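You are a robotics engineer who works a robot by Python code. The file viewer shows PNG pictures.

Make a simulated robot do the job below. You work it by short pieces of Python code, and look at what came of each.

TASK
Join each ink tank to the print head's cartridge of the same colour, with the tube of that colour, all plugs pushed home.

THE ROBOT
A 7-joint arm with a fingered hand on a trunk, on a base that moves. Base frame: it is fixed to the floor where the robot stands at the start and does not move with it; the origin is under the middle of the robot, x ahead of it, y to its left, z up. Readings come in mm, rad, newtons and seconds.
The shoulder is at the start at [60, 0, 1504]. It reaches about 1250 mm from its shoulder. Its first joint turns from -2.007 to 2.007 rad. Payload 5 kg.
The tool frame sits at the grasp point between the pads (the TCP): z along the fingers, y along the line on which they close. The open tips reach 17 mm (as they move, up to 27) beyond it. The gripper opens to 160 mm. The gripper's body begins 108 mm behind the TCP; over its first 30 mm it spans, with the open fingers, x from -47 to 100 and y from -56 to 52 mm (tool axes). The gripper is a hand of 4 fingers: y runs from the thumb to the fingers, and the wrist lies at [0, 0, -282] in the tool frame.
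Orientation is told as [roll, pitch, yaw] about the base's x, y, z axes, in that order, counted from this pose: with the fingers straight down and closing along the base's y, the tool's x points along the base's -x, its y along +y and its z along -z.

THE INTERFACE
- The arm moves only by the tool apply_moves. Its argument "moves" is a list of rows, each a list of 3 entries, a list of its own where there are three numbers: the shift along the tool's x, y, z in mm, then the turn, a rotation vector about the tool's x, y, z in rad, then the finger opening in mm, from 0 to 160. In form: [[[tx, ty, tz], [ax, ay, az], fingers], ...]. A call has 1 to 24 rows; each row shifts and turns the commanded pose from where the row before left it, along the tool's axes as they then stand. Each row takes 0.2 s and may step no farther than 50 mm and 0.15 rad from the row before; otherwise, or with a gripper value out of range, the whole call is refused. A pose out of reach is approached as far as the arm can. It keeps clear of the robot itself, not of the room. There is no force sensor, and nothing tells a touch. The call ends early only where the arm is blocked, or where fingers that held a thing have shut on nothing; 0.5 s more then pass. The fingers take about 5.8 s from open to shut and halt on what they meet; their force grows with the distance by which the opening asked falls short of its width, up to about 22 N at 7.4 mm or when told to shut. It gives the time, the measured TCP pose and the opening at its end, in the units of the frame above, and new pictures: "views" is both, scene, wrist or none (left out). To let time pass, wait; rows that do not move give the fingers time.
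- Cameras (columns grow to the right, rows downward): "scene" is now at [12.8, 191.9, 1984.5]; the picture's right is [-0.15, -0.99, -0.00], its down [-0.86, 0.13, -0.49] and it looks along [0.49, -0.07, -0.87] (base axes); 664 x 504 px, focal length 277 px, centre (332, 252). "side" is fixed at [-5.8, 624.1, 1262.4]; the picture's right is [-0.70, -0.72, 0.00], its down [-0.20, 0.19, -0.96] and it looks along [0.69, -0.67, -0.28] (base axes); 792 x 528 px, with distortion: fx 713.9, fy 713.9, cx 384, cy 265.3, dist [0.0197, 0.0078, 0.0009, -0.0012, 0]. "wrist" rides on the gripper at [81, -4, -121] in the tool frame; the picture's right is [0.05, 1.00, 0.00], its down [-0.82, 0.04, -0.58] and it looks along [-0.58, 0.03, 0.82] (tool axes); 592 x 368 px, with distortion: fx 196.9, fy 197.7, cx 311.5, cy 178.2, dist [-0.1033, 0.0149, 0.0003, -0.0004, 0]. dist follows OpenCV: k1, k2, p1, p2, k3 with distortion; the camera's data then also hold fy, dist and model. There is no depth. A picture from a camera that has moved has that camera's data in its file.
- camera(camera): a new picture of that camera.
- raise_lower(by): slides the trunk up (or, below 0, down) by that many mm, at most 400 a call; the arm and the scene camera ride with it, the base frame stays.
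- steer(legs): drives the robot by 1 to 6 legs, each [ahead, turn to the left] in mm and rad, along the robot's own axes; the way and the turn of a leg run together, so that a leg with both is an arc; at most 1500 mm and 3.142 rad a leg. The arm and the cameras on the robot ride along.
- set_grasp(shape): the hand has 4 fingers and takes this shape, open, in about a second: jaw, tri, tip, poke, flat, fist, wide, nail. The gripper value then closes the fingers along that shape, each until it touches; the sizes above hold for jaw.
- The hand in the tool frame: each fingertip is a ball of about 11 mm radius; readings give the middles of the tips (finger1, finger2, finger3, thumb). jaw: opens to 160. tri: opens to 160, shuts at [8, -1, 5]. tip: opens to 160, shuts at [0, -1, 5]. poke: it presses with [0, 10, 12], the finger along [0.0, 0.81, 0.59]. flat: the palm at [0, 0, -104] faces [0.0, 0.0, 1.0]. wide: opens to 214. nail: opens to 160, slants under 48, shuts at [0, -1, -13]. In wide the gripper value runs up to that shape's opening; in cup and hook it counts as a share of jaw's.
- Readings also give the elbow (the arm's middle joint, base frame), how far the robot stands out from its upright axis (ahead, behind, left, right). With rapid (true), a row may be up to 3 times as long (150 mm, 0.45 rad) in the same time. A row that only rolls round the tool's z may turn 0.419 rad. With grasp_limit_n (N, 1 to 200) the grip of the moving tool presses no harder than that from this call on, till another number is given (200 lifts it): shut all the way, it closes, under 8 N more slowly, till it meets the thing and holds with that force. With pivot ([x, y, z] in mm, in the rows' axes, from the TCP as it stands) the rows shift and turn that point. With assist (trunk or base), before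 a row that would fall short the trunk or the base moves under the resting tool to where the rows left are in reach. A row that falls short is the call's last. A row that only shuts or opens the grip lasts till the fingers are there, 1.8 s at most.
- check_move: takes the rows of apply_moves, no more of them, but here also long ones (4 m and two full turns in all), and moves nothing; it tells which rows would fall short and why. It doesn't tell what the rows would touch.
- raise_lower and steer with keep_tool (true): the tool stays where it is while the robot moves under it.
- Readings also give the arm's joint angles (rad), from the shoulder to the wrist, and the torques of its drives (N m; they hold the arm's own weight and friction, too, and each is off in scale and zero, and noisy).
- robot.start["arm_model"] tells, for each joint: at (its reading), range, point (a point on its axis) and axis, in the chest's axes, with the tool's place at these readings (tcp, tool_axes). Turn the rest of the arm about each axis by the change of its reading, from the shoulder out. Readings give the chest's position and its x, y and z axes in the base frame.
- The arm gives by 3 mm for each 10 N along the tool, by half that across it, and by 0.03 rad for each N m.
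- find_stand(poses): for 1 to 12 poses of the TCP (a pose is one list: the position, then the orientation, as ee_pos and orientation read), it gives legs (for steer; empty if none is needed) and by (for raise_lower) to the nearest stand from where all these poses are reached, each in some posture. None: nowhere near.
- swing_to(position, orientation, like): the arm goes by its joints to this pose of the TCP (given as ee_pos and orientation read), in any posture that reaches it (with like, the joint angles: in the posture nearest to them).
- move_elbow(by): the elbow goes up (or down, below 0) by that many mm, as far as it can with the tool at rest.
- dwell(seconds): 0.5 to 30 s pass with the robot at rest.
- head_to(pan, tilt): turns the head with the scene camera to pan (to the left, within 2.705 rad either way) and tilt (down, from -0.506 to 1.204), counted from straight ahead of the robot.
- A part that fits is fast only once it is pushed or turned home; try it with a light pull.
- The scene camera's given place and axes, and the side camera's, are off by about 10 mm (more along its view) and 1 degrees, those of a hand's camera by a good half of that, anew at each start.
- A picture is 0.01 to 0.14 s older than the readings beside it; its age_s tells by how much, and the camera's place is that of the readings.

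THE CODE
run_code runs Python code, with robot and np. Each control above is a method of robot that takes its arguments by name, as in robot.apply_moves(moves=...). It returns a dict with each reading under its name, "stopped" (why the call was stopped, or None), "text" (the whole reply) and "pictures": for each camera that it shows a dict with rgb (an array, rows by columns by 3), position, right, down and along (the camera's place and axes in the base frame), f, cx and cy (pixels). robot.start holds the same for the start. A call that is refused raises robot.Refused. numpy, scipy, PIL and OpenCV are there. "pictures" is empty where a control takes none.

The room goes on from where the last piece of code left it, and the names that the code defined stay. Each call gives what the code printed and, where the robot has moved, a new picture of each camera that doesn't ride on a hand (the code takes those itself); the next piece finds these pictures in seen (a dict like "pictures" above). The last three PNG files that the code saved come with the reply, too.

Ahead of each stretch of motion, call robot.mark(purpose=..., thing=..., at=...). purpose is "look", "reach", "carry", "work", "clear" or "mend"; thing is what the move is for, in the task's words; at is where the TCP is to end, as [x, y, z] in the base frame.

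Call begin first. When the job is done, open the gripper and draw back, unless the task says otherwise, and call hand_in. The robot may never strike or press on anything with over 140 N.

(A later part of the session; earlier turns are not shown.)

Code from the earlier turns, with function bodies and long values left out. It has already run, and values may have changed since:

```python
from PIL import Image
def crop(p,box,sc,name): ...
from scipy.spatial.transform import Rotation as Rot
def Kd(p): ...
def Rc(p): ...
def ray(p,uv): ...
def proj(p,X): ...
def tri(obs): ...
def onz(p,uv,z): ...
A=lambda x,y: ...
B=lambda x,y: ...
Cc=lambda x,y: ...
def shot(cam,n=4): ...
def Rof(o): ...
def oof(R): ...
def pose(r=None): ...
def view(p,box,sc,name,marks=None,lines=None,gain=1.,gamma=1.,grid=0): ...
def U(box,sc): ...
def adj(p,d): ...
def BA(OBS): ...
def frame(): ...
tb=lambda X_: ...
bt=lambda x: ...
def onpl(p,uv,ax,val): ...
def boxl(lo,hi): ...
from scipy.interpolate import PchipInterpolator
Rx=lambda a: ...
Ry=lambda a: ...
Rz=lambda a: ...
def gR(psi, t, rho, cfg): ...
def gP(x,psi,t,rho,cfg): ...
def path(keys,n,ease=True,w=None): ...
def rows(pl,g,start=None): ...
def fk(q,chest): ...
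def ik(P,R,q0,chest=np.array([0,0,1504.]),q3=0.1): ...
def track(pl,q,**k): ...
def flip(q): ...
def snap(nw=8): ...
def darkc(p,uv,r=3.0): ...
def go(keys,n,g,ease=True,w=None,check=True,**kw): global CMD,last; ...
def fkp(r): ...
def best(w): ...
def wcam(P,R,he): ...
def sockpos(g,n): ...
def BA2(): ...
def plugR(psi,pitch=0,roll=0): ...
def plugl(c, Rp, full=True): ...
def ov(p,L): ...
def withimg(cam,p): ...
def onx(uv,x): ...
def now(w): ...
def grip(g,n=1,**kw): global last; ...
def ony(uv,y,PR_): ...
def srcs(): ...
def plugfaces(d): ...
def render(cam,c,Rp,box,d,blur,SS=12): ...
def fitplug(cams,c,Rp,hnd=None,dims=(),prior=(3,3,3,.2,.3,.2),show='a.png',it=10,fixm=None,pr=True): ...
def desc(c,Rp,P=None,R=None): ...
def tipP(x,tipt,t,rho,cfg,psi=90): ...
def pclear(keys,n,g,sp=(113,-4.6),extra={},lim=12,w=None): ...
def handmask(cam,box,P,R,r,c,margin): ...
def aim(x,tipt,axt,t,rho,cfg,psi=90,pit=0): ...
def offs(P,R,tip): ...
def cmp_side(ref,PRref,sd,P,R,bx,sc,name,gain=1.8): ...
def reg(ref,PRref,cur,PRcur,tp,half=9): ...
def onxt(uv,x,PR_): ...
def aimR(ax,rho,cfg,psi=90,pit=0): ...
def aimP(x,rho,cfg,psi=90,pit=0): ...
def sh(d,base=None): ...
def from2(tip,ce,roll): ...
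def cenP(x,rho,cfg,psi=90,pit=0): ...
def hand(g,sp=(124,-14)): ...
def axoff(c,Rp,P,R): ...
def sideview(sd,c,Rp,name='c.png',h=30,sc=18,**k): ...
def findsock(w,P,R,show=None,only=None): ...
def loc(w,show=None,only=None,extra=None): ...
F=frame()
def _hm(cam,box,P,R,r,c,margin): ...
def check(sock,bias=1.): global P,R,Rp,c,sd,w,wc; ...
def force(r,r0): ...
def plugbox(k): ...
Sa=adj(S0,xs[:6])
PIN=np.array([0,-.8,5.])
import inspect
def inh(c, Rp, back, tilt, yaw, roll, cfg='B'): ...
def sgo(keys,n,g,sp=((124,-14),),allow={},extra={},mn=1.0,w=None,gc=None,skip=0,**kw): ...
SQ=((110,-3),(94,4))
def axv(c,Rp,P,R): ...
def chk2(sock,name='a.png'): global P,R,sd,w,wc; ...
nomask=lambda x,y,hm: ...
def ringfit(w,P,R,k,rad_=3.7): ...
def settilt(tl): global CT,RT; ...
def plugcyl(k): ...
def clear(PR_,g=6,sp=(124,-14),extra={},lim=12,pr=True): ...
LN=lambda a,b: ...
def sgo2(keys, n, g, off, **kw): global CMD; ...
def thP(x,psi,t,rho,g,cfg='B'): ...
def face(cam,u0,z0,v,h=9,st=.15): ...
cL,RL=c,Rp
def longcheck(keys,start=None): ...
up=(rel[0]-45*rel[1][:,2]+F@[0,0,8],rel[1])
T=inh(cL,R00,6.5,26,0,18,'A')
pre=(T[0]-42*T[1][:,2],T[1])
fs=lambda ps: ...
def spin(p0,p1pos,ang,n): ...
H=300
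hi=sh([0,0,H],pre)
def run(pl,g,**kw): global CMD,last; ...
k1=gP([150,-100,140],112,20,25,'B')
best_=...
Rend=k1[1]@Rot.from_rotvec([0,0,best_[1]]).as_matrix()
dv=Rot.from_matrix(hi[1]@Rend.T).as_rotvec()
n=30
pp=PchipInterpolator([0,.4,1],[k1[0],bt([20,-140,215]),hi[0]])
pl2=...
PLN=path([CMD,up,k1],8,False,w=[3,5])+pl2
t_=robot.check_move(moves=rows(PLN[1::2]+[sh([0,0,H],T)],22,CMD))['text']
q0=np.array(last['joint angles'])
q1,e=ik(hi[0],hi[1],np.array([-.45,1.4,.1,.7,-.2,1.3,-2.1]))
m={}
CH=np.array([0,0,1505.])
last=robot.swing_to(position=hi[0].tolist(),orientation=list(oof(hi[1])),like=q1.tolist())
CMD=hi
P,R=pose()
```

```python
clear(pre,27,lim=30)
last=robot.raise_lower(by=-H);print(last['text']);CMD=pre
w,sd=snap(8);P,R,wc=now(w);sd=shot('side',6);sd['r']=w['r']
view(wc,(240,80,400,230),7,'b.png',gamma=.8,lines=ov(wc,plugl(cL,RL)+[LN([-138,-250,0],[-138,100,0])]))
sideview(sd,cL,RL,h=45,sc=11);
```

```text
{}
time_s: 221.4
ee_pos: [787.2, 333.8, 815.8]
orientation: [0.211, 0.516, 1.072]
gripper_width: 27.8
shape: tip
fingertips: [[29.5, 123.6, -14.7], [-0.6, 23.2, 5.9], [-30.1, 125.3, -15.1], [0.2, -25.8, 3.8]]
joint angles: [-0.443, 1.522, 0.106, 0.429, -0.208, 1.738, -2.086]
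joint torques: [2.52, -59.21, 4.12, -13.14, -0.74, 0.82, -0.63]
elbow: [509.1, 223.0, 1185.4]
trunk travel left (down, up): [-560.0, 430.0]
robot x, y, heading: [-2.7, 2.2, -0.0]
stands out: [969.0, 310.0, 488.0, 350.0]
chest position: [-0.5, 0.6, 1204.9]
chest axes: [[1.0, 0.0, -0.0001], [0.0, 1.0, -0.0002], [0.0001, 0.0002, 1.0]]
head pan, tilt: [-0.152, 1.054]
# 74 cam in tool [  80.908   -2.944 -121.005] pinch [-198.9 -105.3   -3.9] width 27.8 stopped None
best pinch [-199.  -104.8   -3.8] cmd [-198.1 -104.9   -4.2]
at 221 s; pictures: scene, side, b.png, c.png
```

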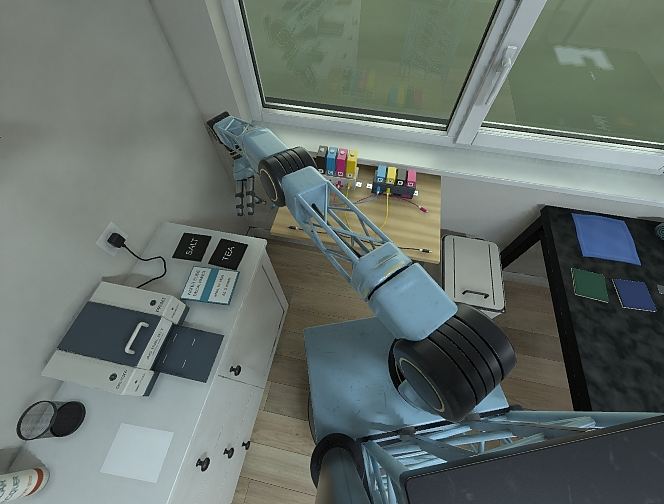

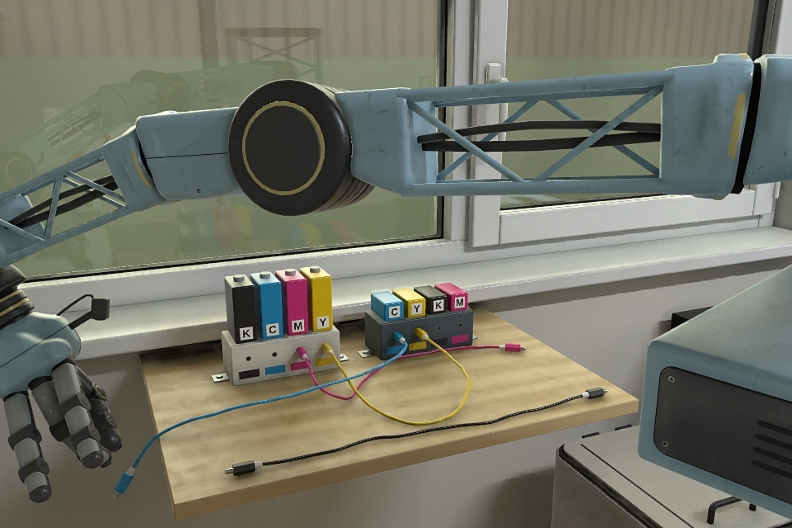

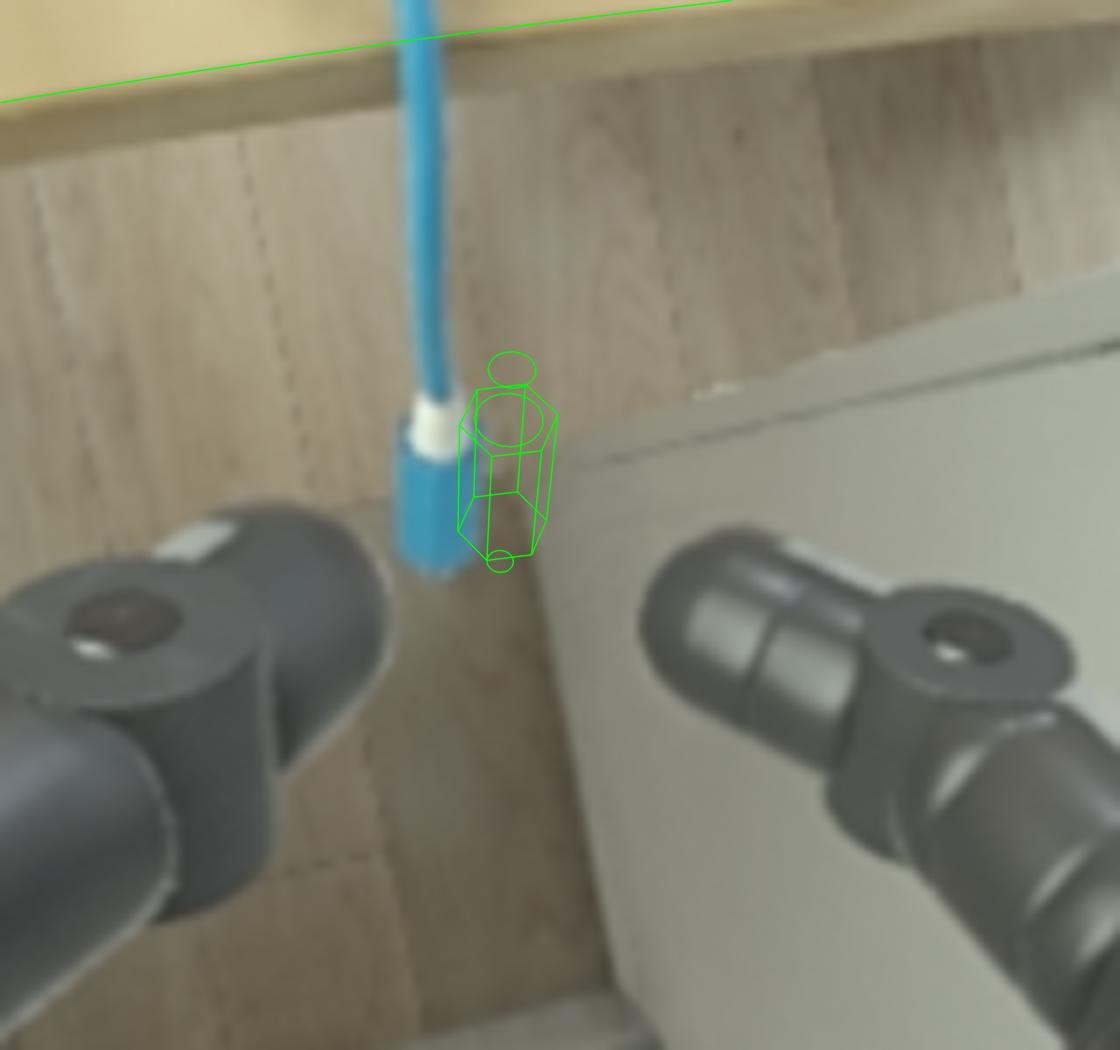

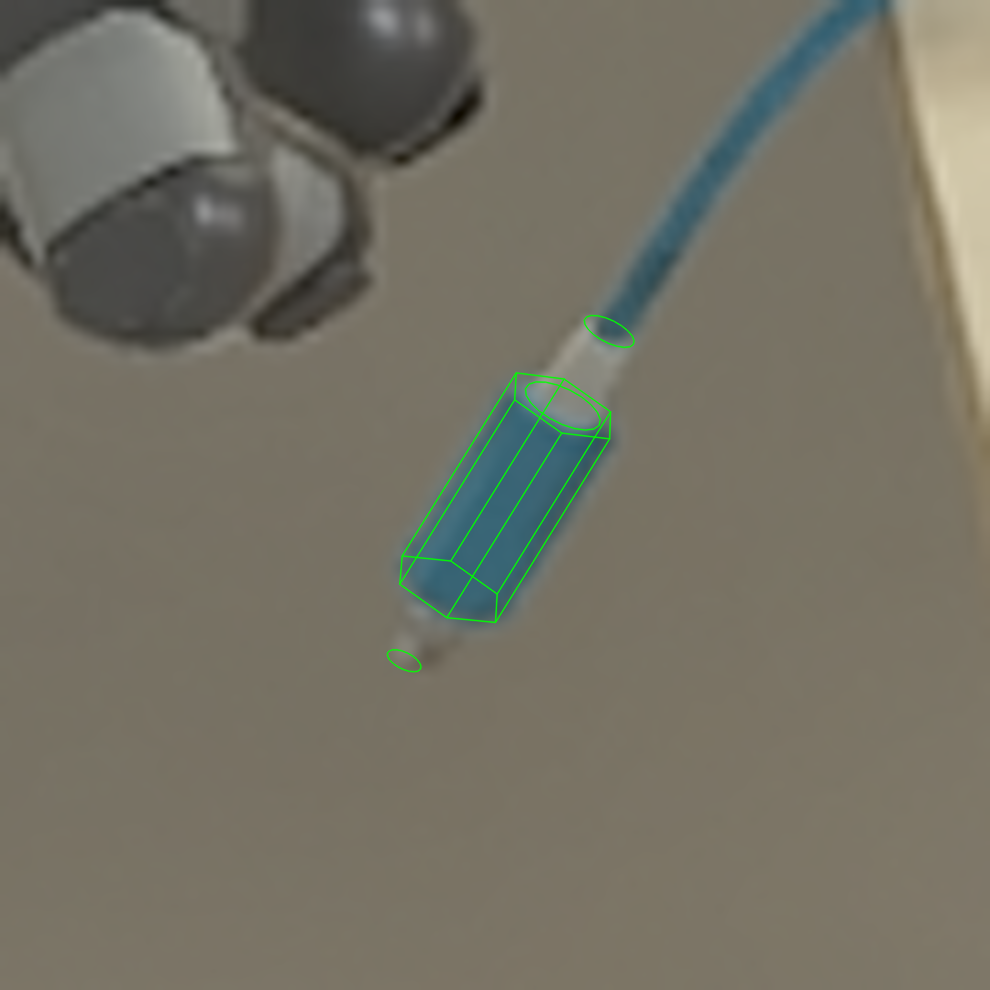

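```python
uw_=U((240,80),7)
cm,e=tri([(Sa,proj(Sa,cL)[0]),(wc,uw_(440,492))]);print(tb(cm),e)
rs=[]
for ro in(0,20,40):
    c,Rp,d=fitplug([wc,withimg(Sa,sd)],cm,plugR(186,-55,ro),(P,R,last),it=10,show=None,prior=(3,3,3,.5,.3,.3));desc(c,Rp,P,R);rs.append((c,Rp))
c,Rp,d=fitplug([wc,withimg(Sa,sd)],*rs[0],(P,R,last),it=6,show='a.png',prior=(3,3,3,.5,.3,.3))
q=proj(wc,c)[0];q2=proj(Sa,c)[0]
Image.fromarray(np.hstack([view(wc,(q[0]-16,q[1]-20,q[0]+16,q[1]+20),18,None,gain=1.3),view(withimg(Sa,sd),(q2[0]-20,q2[1]-20,q2[0]+20,q2[1]+20),18,None,gain=1.8)])).save('b.png')
```

```text
[-182.913 -107.565  -50.233] [0.2, 0.2]
cost 562.0 3039 px [479, 532] dx [-0.13   0.248 -0.422 -0.107 -0.001 -0.039] sd [0.058 0.047 0.042 0.013 0.003 0.003]
plug [-182.47 -107.77  -50.37] tip [-194.57 -108.21  -67.52] psi -177.9 pitch -54.8 roll -5.4
  in tool [ -8.48 -10.21  52.85] tip [-27.34 -10.09  62.09] tilt 26.1 yaw 0.3
cost 596.6 3051 px [488, 527] dx [-0.051  0.212 -0.428 -0.264 -0.015 -0.04 ] sd [0.058 0.042 0.044 0.014 0.003 0.003]
plug [-182.58 -107.88  -50.38] tip [-194.74 -108.28  -67.5 ] psi -178.1 pitch -54.6 roll 0.9
  in tool [ -8.57 -10.08  52.84] tip [-27.47  -9.99  62.01] tilt 25.9 yaw 0.3
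cost 544.1 2967 px [455, 532] dx [-0.038 -0.331 -0.492  0.188 -0.03  -0.033] sd [0.056 0.053 0.042 0.014 0.003 0.003]
plug [-182.41 -107.57  -50.54] tip [-194.43 -107.89  -67.75] psi -178.5 pitch -55.1 roll 24.8
  in tool [ -8.54 -10.44  52.98] tip [-27.37 -10.47  62.26] tilt 26.2 yaw -0.1
cost 548.4 2985 px [461, 532] dx [ 0.029  0.056 -0.021  0.     0.002  0.002] sd [0.057 0.045 0.046 0.013 0.003 0.003]
at 221 s; pictures: a.png, b.png
```

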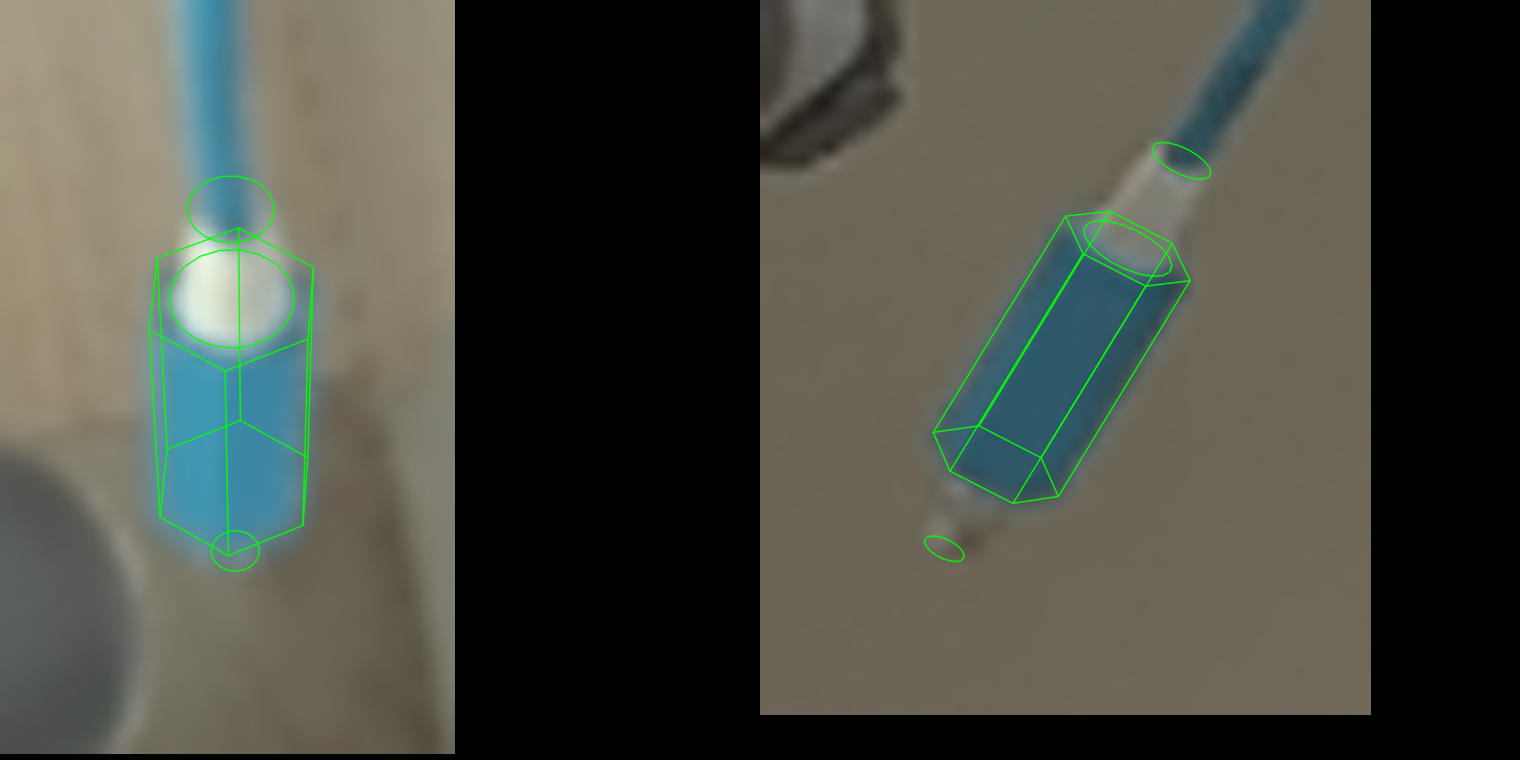

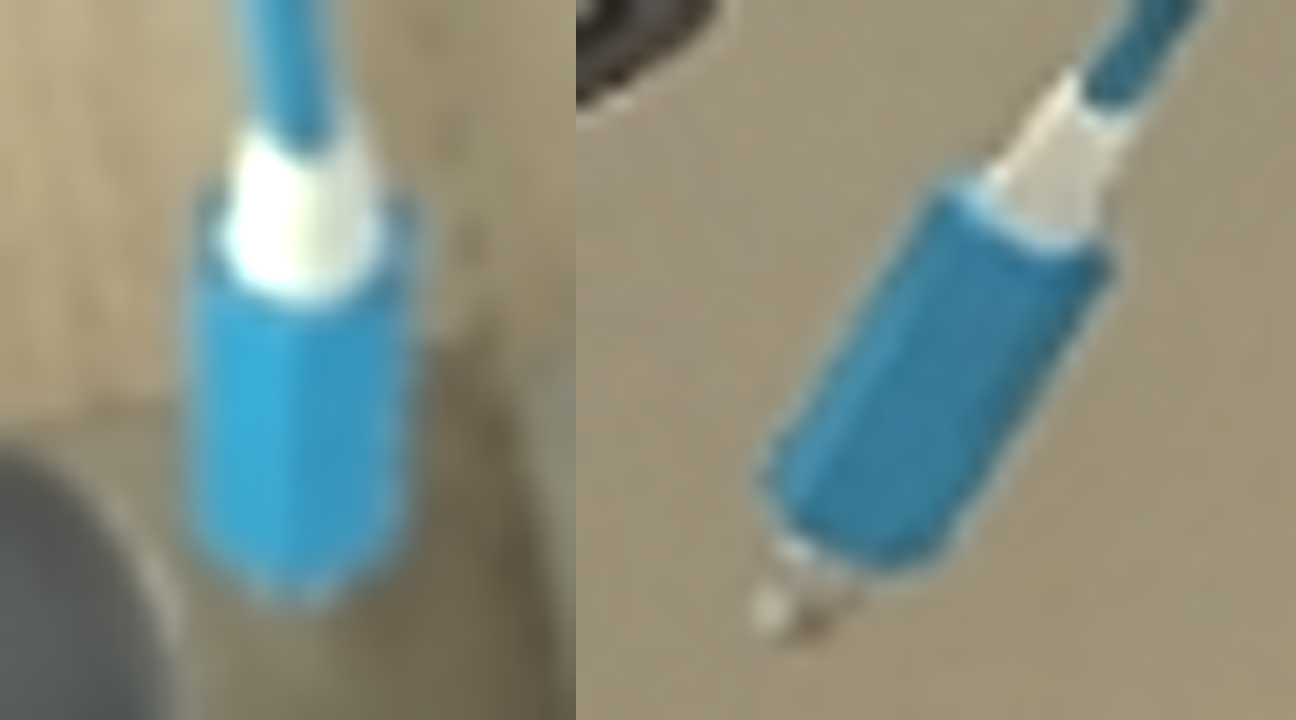

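```python
w,sd=snap(8);P,R,wc=now(w);desc(c,Rp,P,R)
Image.fromarray(sd['rgb']).save('b.png')
view(wc,(200,80,420,260),5,'a.png',lines=ov(wc,plugl(c,Rp)),gamma=.8)
sideview(sd,c,Rp,'c.png',h=60,sc=8)
print(last['fingertips'],last['gripper_width'])
```

```text
# 75 cam in tool [  80.908   -2.944 -121.005] pinch [-198.9 -105.3   -3.9] width 27.8 stopped None
best pinch [-199.  -104.8   -3.8] cmd [-198.1 -104.9   -4.2]
plug [-182.46 -107.82  -50.41] tip [-194.53 -108.31  -67.59] psi -177.7 pitch -54.9 roll -5.2
  in tool [ -8.49 -10.17  52.91] tip [-27.33 -10.02  62.19] tilt 26.2 yaw 0.4
[[29.5, 123.6, -14.7], [-0.6, 23.2, 5.9], [-30.1, 125.3, -15.1], [0.2, -25.8, 3.8]] 27.8
at 221 s; pictures: b.png, a.png, c.png
```

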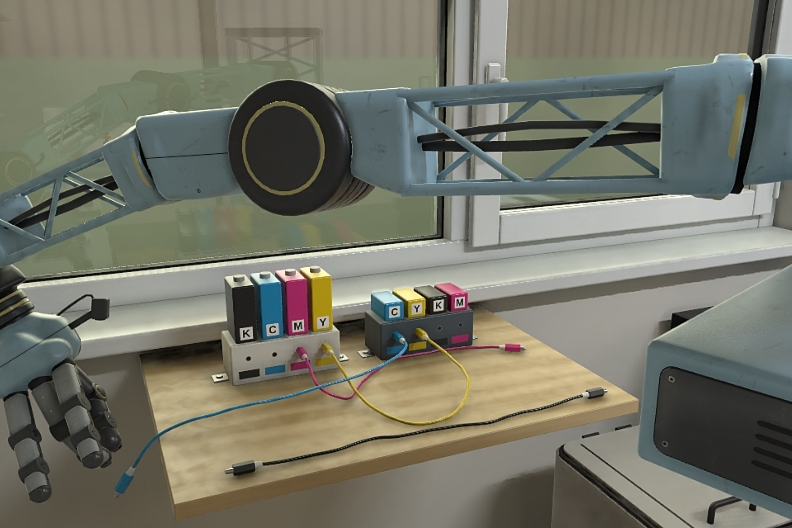

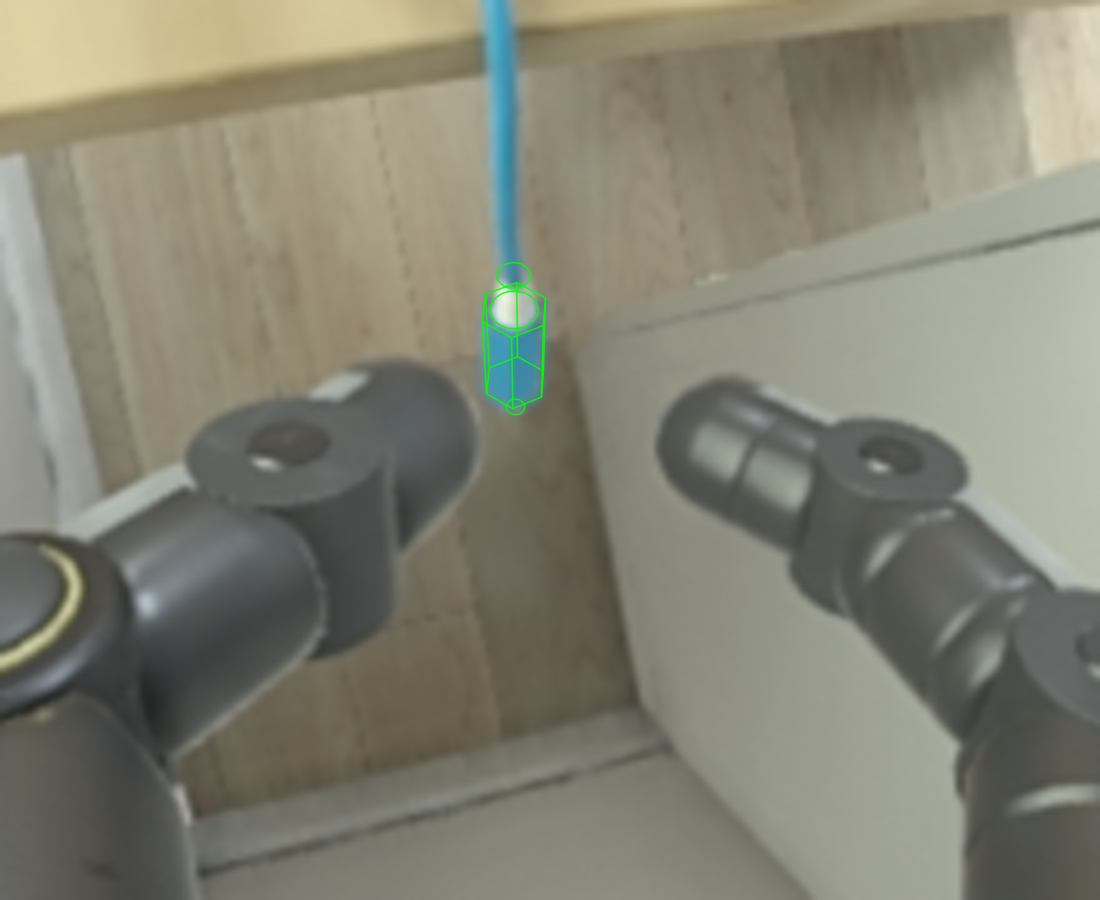

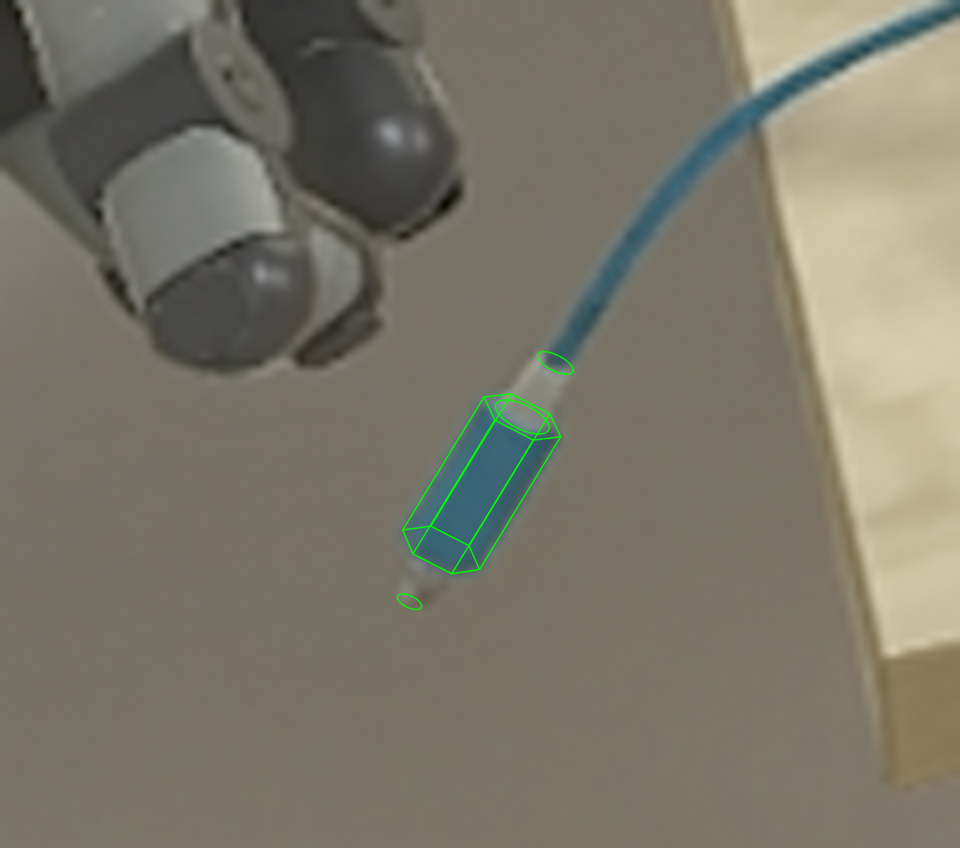

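```python
OFF=offs(P,R,PIN);print(OFF)
tgt=c-6.0*Rp[:,0]
d=R.T@(tgt-(P+R@PIN));print(d)
k1=(CMD[0]+R@(d*np.array([.6,1,.55])),CMD[1]);k2=(CMD[0]+R@d,CMD[1])
robot.mark(purpose='reach',thing='cyan tube tank plug',at=k2[0].tolist())
sgo([k1,k2],8,[26,25,23,21,20,19,18,17],w=[1,1])
w,sd=snap(8);P,R,wc=now(w)
c,Rp,_=fitplug([wc,withimg(Sa,sd)],c,Rp,(P,R,last),it=8);desc(c,Rp,P,R);axoff(c,Rp,P,R)
view(wc,(260,110,370,210),9,'b.png',lines=ov(wc,plugl(c,Rp)),gamma=.8);
```

```text
[ 0.806 -0.085 -0.384]
[-3.11  -9.41  45.252]
{}
err [-0.6 -0.6  0.1] [-0.005 -0.002 -0.   ] q [-0.426, 1.511, 0.105, 0.552, -0.213, 1.628, -2.079] None w 17.4
# 76 cam in tool [  80.55    -3.207 -120.77 ] pinch [-178.8 -108.4  -45.8] width 17.4 stopped None
best pinch [-179.1 -108.1  -46.2] cmd [-178.2 -107.8  -45.9]
cost 325.1 1737 px [577, 11] dx [10.244  3.083 -4.175 -0.082 -0.074 -0.047] sd [0.552 0.162 0.269 0.017 0.005 0.005]
plug [-184.48 -110.28  -61.44] tip [-197.93 -110.18  -77.57] psi 179.6 pitch -50.2 roll -10.2
  in tool [-11.94  -0.26  16.04] tip [-31.52  -0.18  23.62] tilt 21.2 yaw 0.2
  pinch is 15.1 behind the middle; plug axis -5.9 deeper (+) than the pads; side 0.6
at 223 s; pictures: scene, side, a.png, b.png
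```

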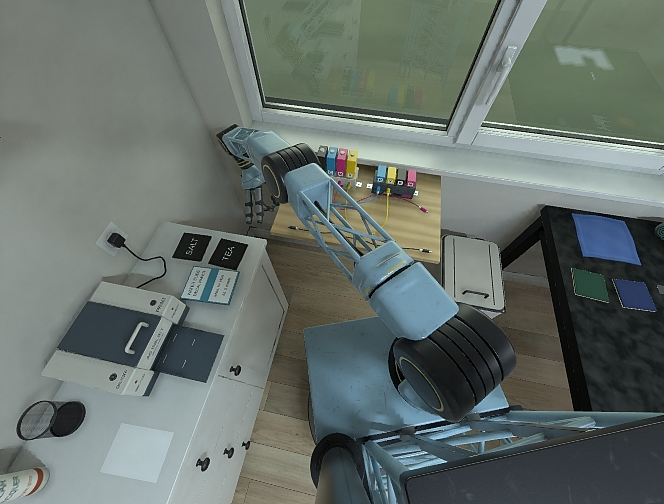

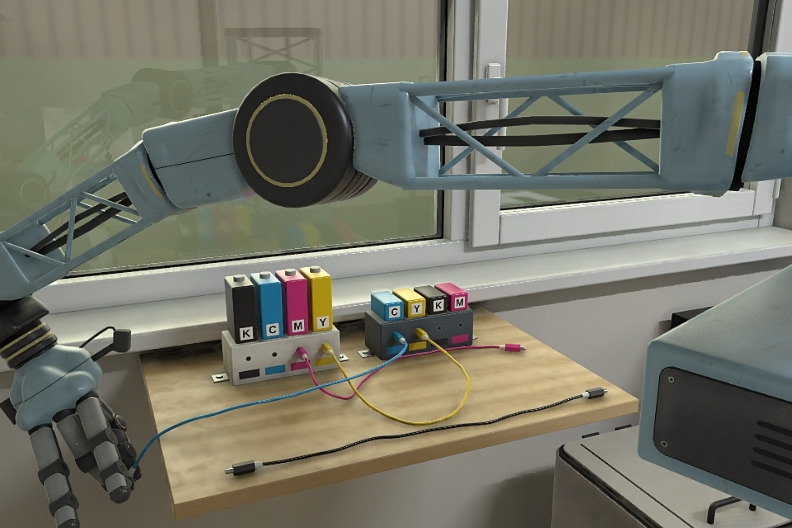

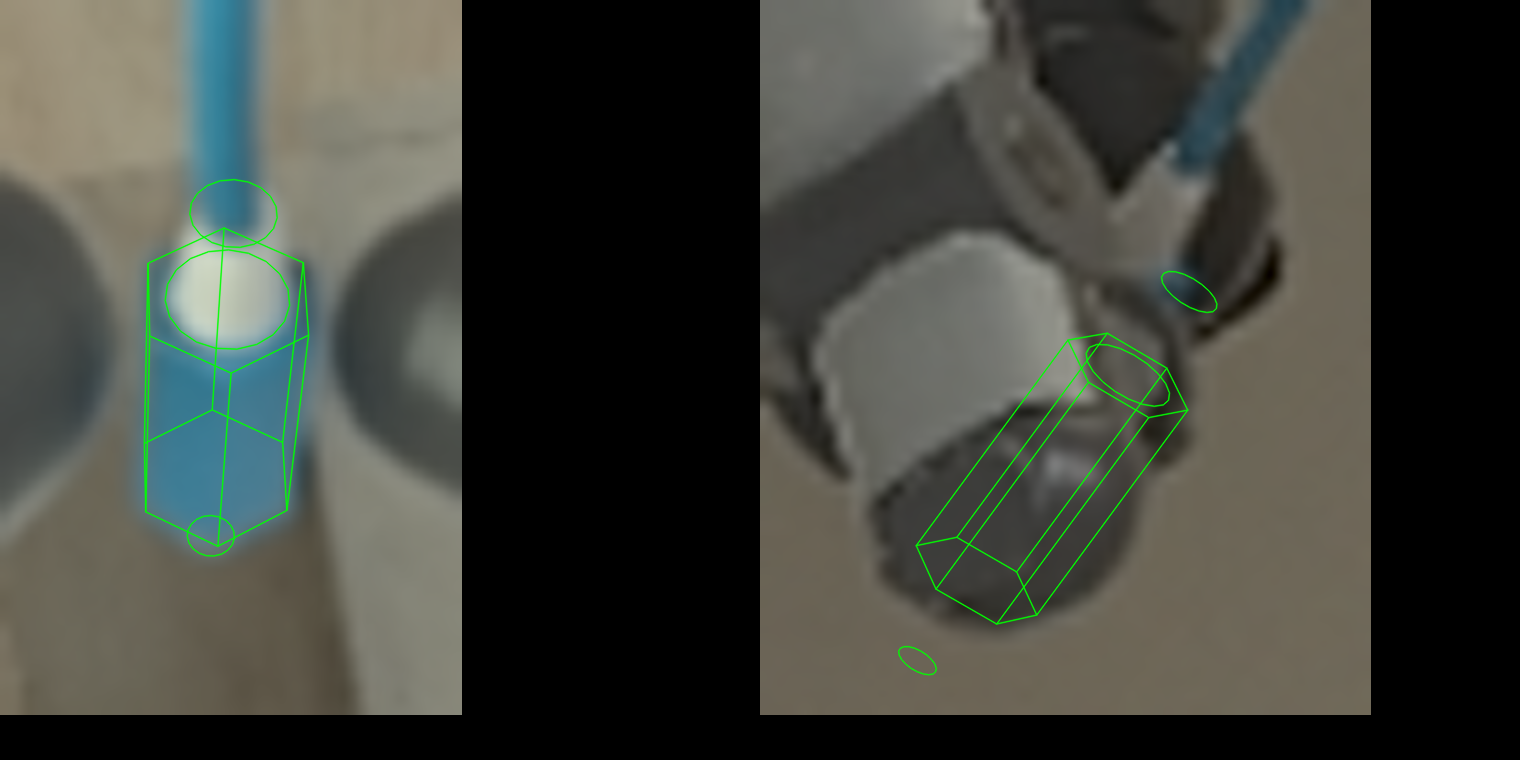

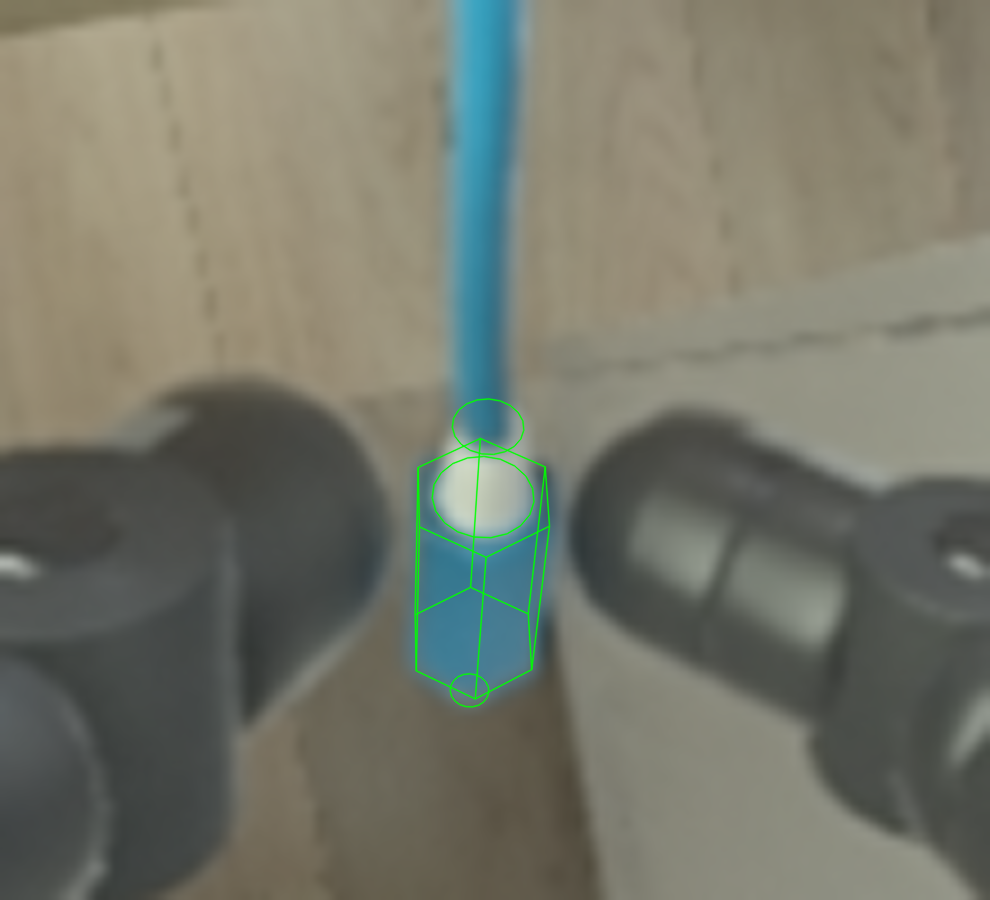

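```python
c=bt([-182.46,-107.82,-50.41]);Rp=plugR(-177.7,-54.9,-9)
desc(c,Rp,P,R);axoff(c,Rp,P,R)
a=view(wc,(280,125,350,200),11,None,lines=ov(wc,plugl(c,Rp)),gamma=.8,marks=proj(wc,[P+R@PIN]))
Image.fromarray(a).save('a.png')
sideview(sd,c,Rp,'c.png',h=40,sc=10);
```

```text
plug [-182.46 -107.82  -50.41] tip [-194.53 -108.3   -67.59] psi -177.7 pitch -54.9 roll -5.2
  in tool [-5.01 -1.09  6.92] tip [-23.86  -0.96  16.18] tilt 26.2 yaw 0.4
  pinch is 5.3 behind the middle; plug axis 0.6 deeper (+) than the pads; side -0.2
at 223 s; pictures: a.png, c.png
```

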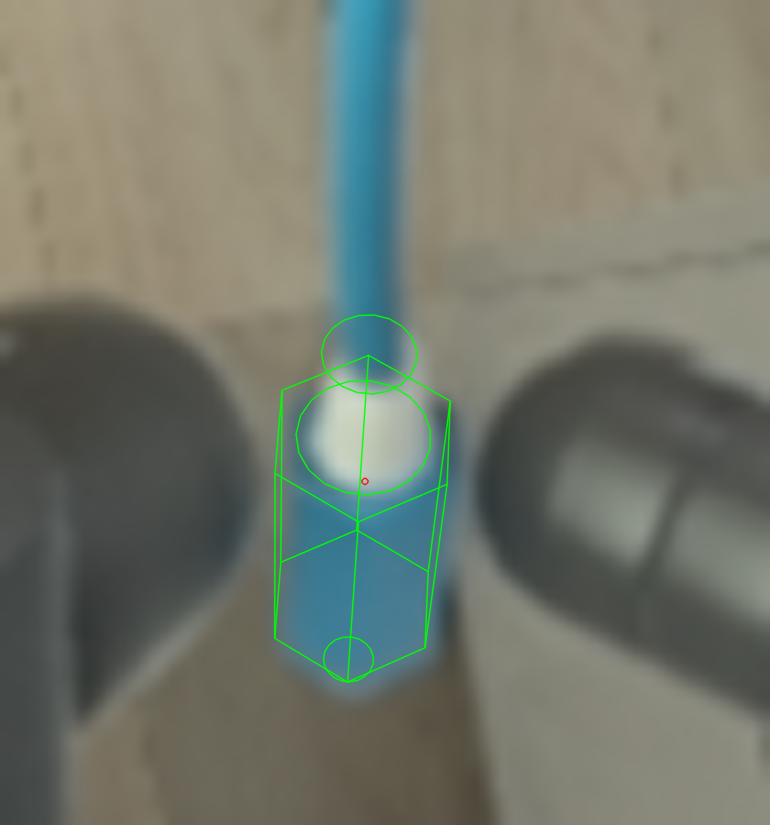

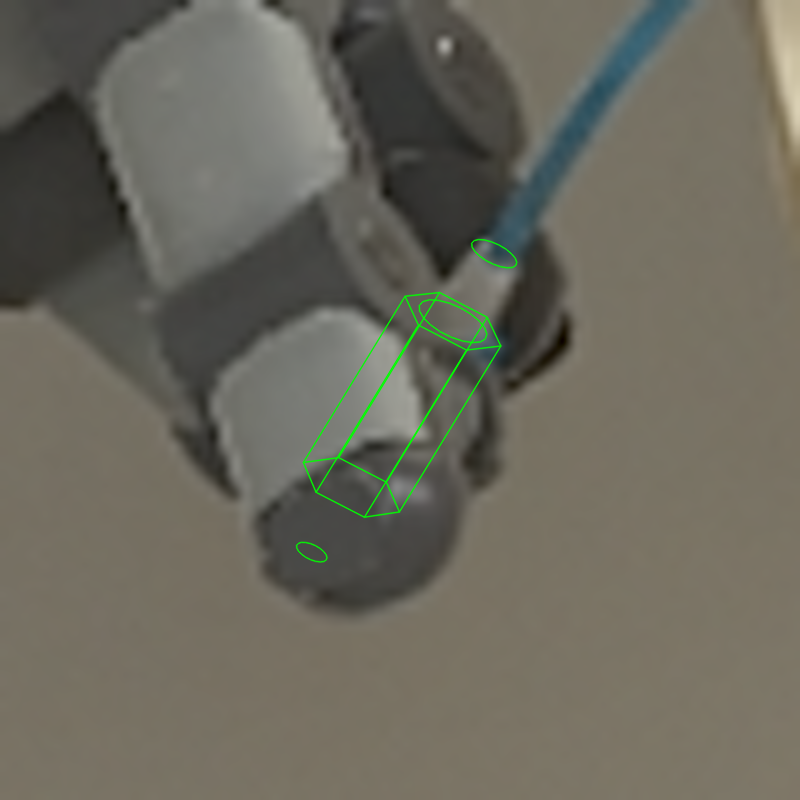

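```python
grip(7.5)
w,sd=snap(8);P,R,wc=now(w)
c=c+R@np.array([-.7,.2,-.5])
c2,Rp2,_=fitplug([wc],c,Rp,(P,R,last),it=8,prior=(.3,1,1,.2,.02,.05));desc(c2,Rp2,P,R);axoff(c2,Rp2,P,R)
sideview(sd,c2,Rp2,'c.png',h=40,sc=10);
```

```text
w 10.8 None [[30.2, 107.8, -1.2], [-0.4, 13.5, 5.9], [-30.3, 111.2, -4.6], [0.1, -17.3, 3.1]] [2.91, -58.36, 4.9, -12.19, -0.89, 0.84, -0.51]
# 77 cam in tool [  80.441   -3.211 -120.98 ] pinch [-178.9 -108.4  -45.5] width 10.8 stopped None
best pinch [-179.2 -108.   -45.7] cmd [-178.2 -107.8  -45.9]
cost 292.9 1338 px [444] dx [ 0.407  0.476  0.246 -0.135 -0.033 -0.045] sd [0.272 0.103 0.144 0.02  0.004 0.004]
plug [-183.69 -108.32  -50.53] tip [-196.49 -108.08  -67.17] psi 178.9 pitch -52.4 roll -11.7
  in tool [-6.2  -0.38  7.15] tip [-25.49  -0.68  15.45] tilt 23.3 yaw -0.8
  pinch is 6.5 behind the middle; plug axis 0.6 deeper (+) than the pads; side 0.5
at 225 s; pictures: scene, side, a.png, c.png
```

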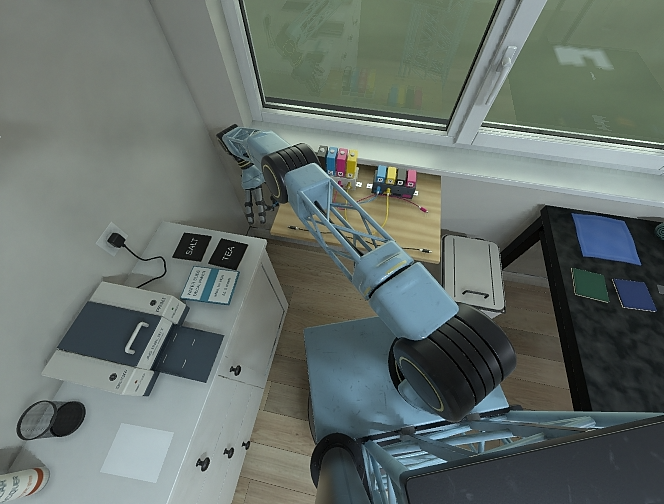

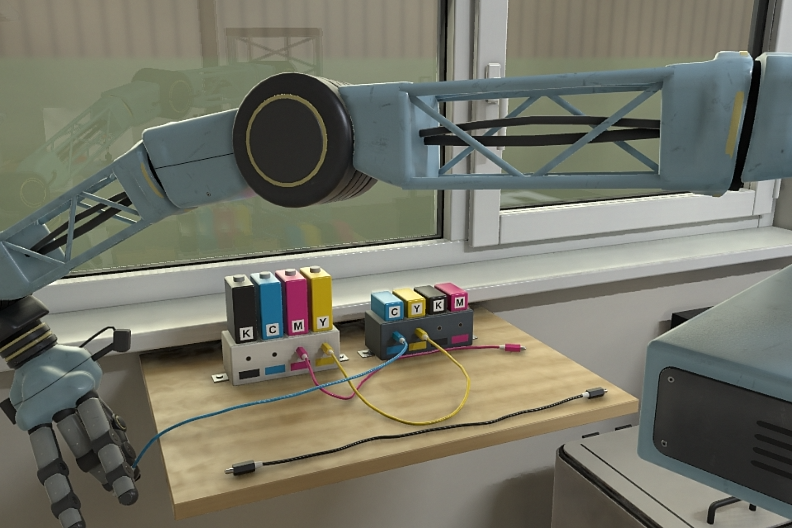

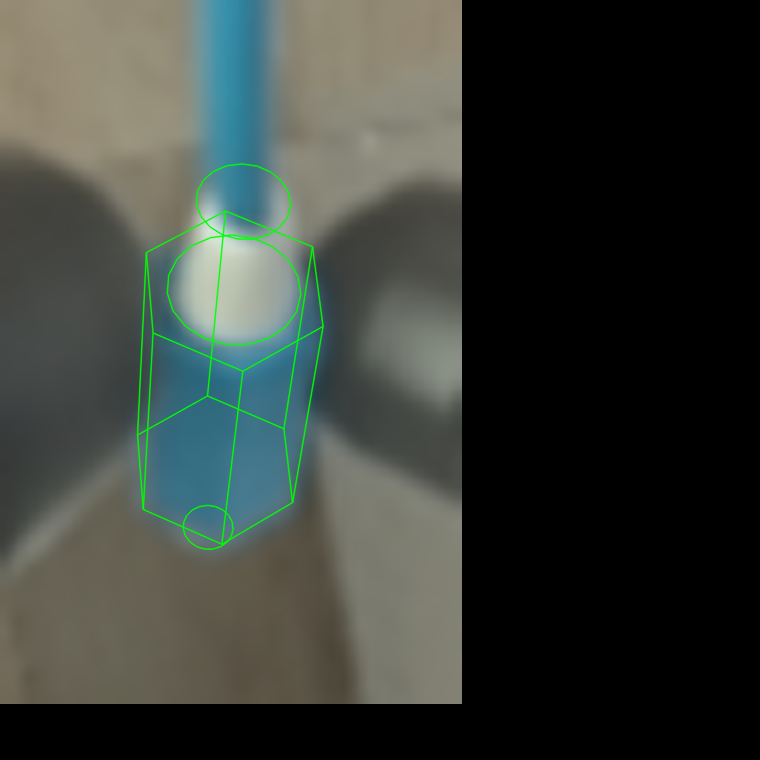

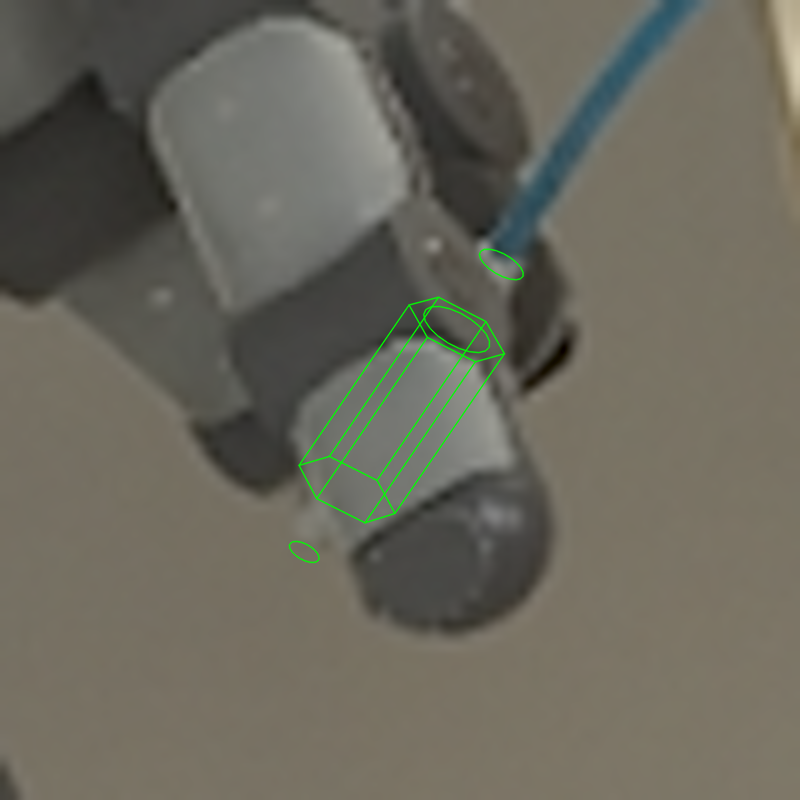

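```python
CT=R.T@(c2-P)+np.array([.3,0,-.3]);RT=R.T@Rp2;settilt(24.5);print(CT,RT[:,0])
wref=w
st=aimP([37.9,-16,39.7],-8,'A')
keys=[gP([-178,-118,22],180,-10,6,'A'),gP([-70,-145,66],152,18,0,'A'),gP([8,-112,58],115,25,-5,'A'),aimP([37,-40,42],-8,'A',93),st]
pl=path([CMD]+keys,24)
m={}
for i,p in enumerate(pl):
    for s_ in SQ:
        for k,v in clear(p,11,s_,{'kL':((-80,-237,0),(-30,-220,12))},25,False).items():
            if v<m.get(k,(99,))[0]: m[k]=(v,i)
print(m)
rw=rows(pl,3.5,CMD);print([round(float(np.linalg.norm(r[1])),3) for r in rw],[round(float(np.linalg.norm(r[0])),1) for r in rw])
print(robot.check_move(moves=rw)['text'])
q=np.array(last['joint angles']);ch=np.array(last['chest position'])
for p in pl[2::3]:
    q,cs=ik(*p,q,ch);print(q.round(2),round(cs,5),tb(fk(q,ch)[2][3]).round(0),tb(fk(q,ch)[2][5]).round(0))
print(tb(Sa['position']))
```

```text
[-5.86  -0.385  6.982] [-0.91  -0.014  0.415]
{'f1-table': (3.6, 23), 'th-plugtM': (4.7, 22), 'f2-table': (24.8, 23), 'f3-tankbase': (24.7, 23)}
[0.044, 0.084, 0.099, 0.099, 0.086, 0.099, 0.099, 0.099, 0.099, 0.099, 0.099, 0.099, 0.098, 0.099, 0.099, 0.099, 0.099, 0.099, 0.098, 0.099, 0.099, 0.099, 0.071, 0.029] [9.3, 17.1, 18.5, 15.5, 11.6, 12.6, 16.9, 20.1, 21.4, 20.9, 18.4, 14.6, 12.6, 12.7, 12.7, 12.6, 12.5, 12.4, 12.3, 13.4, 15.3, 16.9, 17.7, 15.0]
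every row is in reach
fingertips at the last pose, as now bent (base frame): [[768.0, 198.0, 832.0], [764.0, 101.0, 852.0], [820.0, 186.0, 859.0], [752.0, 73.0, 859.0]]
[-0.4   1.23  0.1   1.   -0.19  1.27 -2.16] 0.0 [  30. -319.  514.] [-267.  -64.  267.]
[-0.36  1.01  0.1   1.36 -0.12  0.9  -2.2 ] 0.0 [  70. -334.  617.] [-197. -102.  318.]
[-0.29  0.83  0.1   1.71 -0.01  0.52 -2.13] 0.0 [ 125. -352.  695.] [ -92. -147.  341.]
[-0.2   0.72  0.1   1.97  0.4   0.18 -2.4 ] 0.0 [ 171. -361.  735.] [   7. -187.  339.]
[-0.2   0.7   0.1   2.06 -1.23  0.05 -0.53] 0.0 [ 177. -366.  742.] [  28. -212.  332.]
[-0.2   0.71  0.1   2.1  -1.96  0.21  0.47] 0.0 [ 174. -365.  741.] [  37. -229.  320.]
[-0.21  0.75  0.1   2.04 -1.6   0.34  0.37] 0.0 [ 165. -353.  725.] [  24. -213.  307.]
[-0.19  0.82  0.1   1.9  -1.29  0.43  0.2 ] 0.0 [ 160. -331.  699.] [   3. -162.  298.]
[-185.432 -951.443  445.17 ]
at 225 s; pictures: scene, side
```

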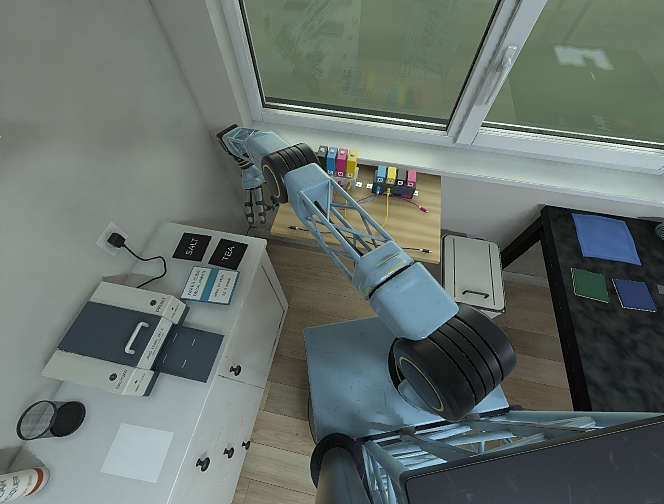

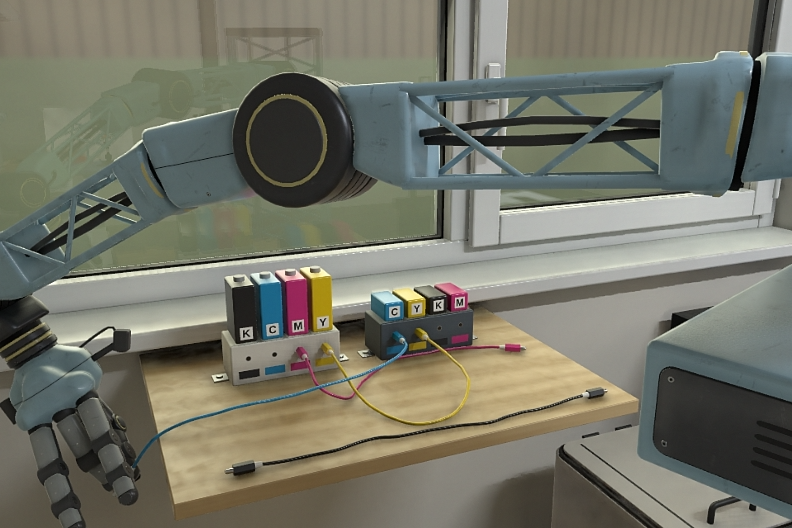

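```python
keys=[gP([-176,-116,28],176,-20,10,'A'),gP([-75,-140,72],146,-6,0,'A'),gP([8,-108,64],112,11,-10,'A'),aimP([36,-42,41],-9,'A',94,-3),st]
pl=path([CMD]+keys,24)
def scan(pl,g=11,sps=SQ,extra={},lim=25):
    m={}
    for i,p in enumerate(pl):
        for s_ in sps:
            for k,v in clear(p,g,s_,extra,lim,False).items():
                if v<m.get(k,(99,))[0]: m[k]=(v,i)
    print(m)
def jscan(pl,step=3,ch=None,q=None):
    q=np.array(last['joint angles']) if q is None else q;ch=np.array(last['chest position']) if ch is None else ch
    for i,p in enumerate(pl):
        q,cs=ik(*p,q,ch)
        if i%step==step-1 or i==len(pl)-1:print(i,q.round(2),round(cs,5),tb(fk(q,ch)[2][3]).round(0),tb(fk(q,ch)[2][5]).round(0))
    return q
EXK={'kL':((-80,-237,0),(-30,-220,12))}
scan(pl,extra=EXK);jscan(pl)
print([tb(p[0]+p[1]@(CT+21*RT[:,0])).round(0).tolist() for p in pl])
print(robot.check_move(moves=rows(pl,3.5,CMD))['text'])
```

```text
{'f1-table': (3.6, 23), 'th-table': (24.3, 1), 'th-plugtM': (4.8, 22), 'f2-table': (24.8, 23), 'f3-tankbase': (24.7, 23)}
2 [-0.41  1.25  0.1   0.93 -0.19  1.38 -2.17] 0.0 [  27. -319.  507.] [-280.  -57.  280.]
5 [-0.37  1.06  0.1   1.23 -0.15  1.15 -2.03] 0.0 [  59. -330.  595.] [-225.  -83.  325.]
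8 [-0.32  0.9   0.1   1.52 -0.14  0.9  -1.84] 0.0 [ 104. -343.  667.] [-143. -112.  351.]
11 [-0.27  0.81  0.1   1.69 -0.19  0.71 -1.61] 0.0 [ 135. -351.  701.] [ -85. -132.  358.]
14 [-0.25  0.77  0.1   1.81 -0.36  0.56 -1.25] 0.0 [ 150. -357.  718.] [ -49. -153.  354.]
17 [-0.23  0.75  0.1   1.9  -0.65  0.46 -0.77] 0.0 [ 159. -360.  727.] [ -22. -174.  344.]
20 [-0.21  0.77  0.1   1.95 -1.06  0.4  -0.17] 0.0 [ 162. -349.  718.] [   2. -181.  318.]
23 [-0.19  0.82  0.1   1.9  -1.29  0.43  0.2 ] 0.0 [ 160. -331.  699.] [   3. -162.  298.]
[[-195.0, -109.0, -53.0], [-196.0, -111.0, -26.0], [-196.0, -115.0, -0.0], [-195.0, -119.0, 14.0], [-188.0, -122.0, 24.0], [-175.0, -125.0, 34.0], [-159.0, -129.0, 42.0], [-141.0, -131.0, 49.0], [-123.0, -132.0, 54.0], [-106.0, -131.0, 57.0], [-93.0, -126.0, 59.0], [-81.0, -120.0, 59.0], [-69.0, -114.0, 60.0], [-57.0, -108.0, 60.0], [-45.0, -102.0, 60.0], [-33.0, -97.0, 60.0], [-20.0, -91.0, 59.0], [-8.0, -86.0, 59.0], [4.0, -80.0, 58.0], [16.0, -71.0, 53.0], [26.0, -60.0, 47.0], [34.0, -46.0, 42.0], [38.0, -29.0, 40.0], [38.0, -16.0, 40.0]]
every row is in reach
fingertips at the last pose, as now bent (base frame): [[767.0, 198.0, 833.0], [764.0, 101.0, 852.0], [820.0, 186.0, 860.0], [752.0, 73.0, 859.0]]
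at 225 s; pictures: scene, side
```

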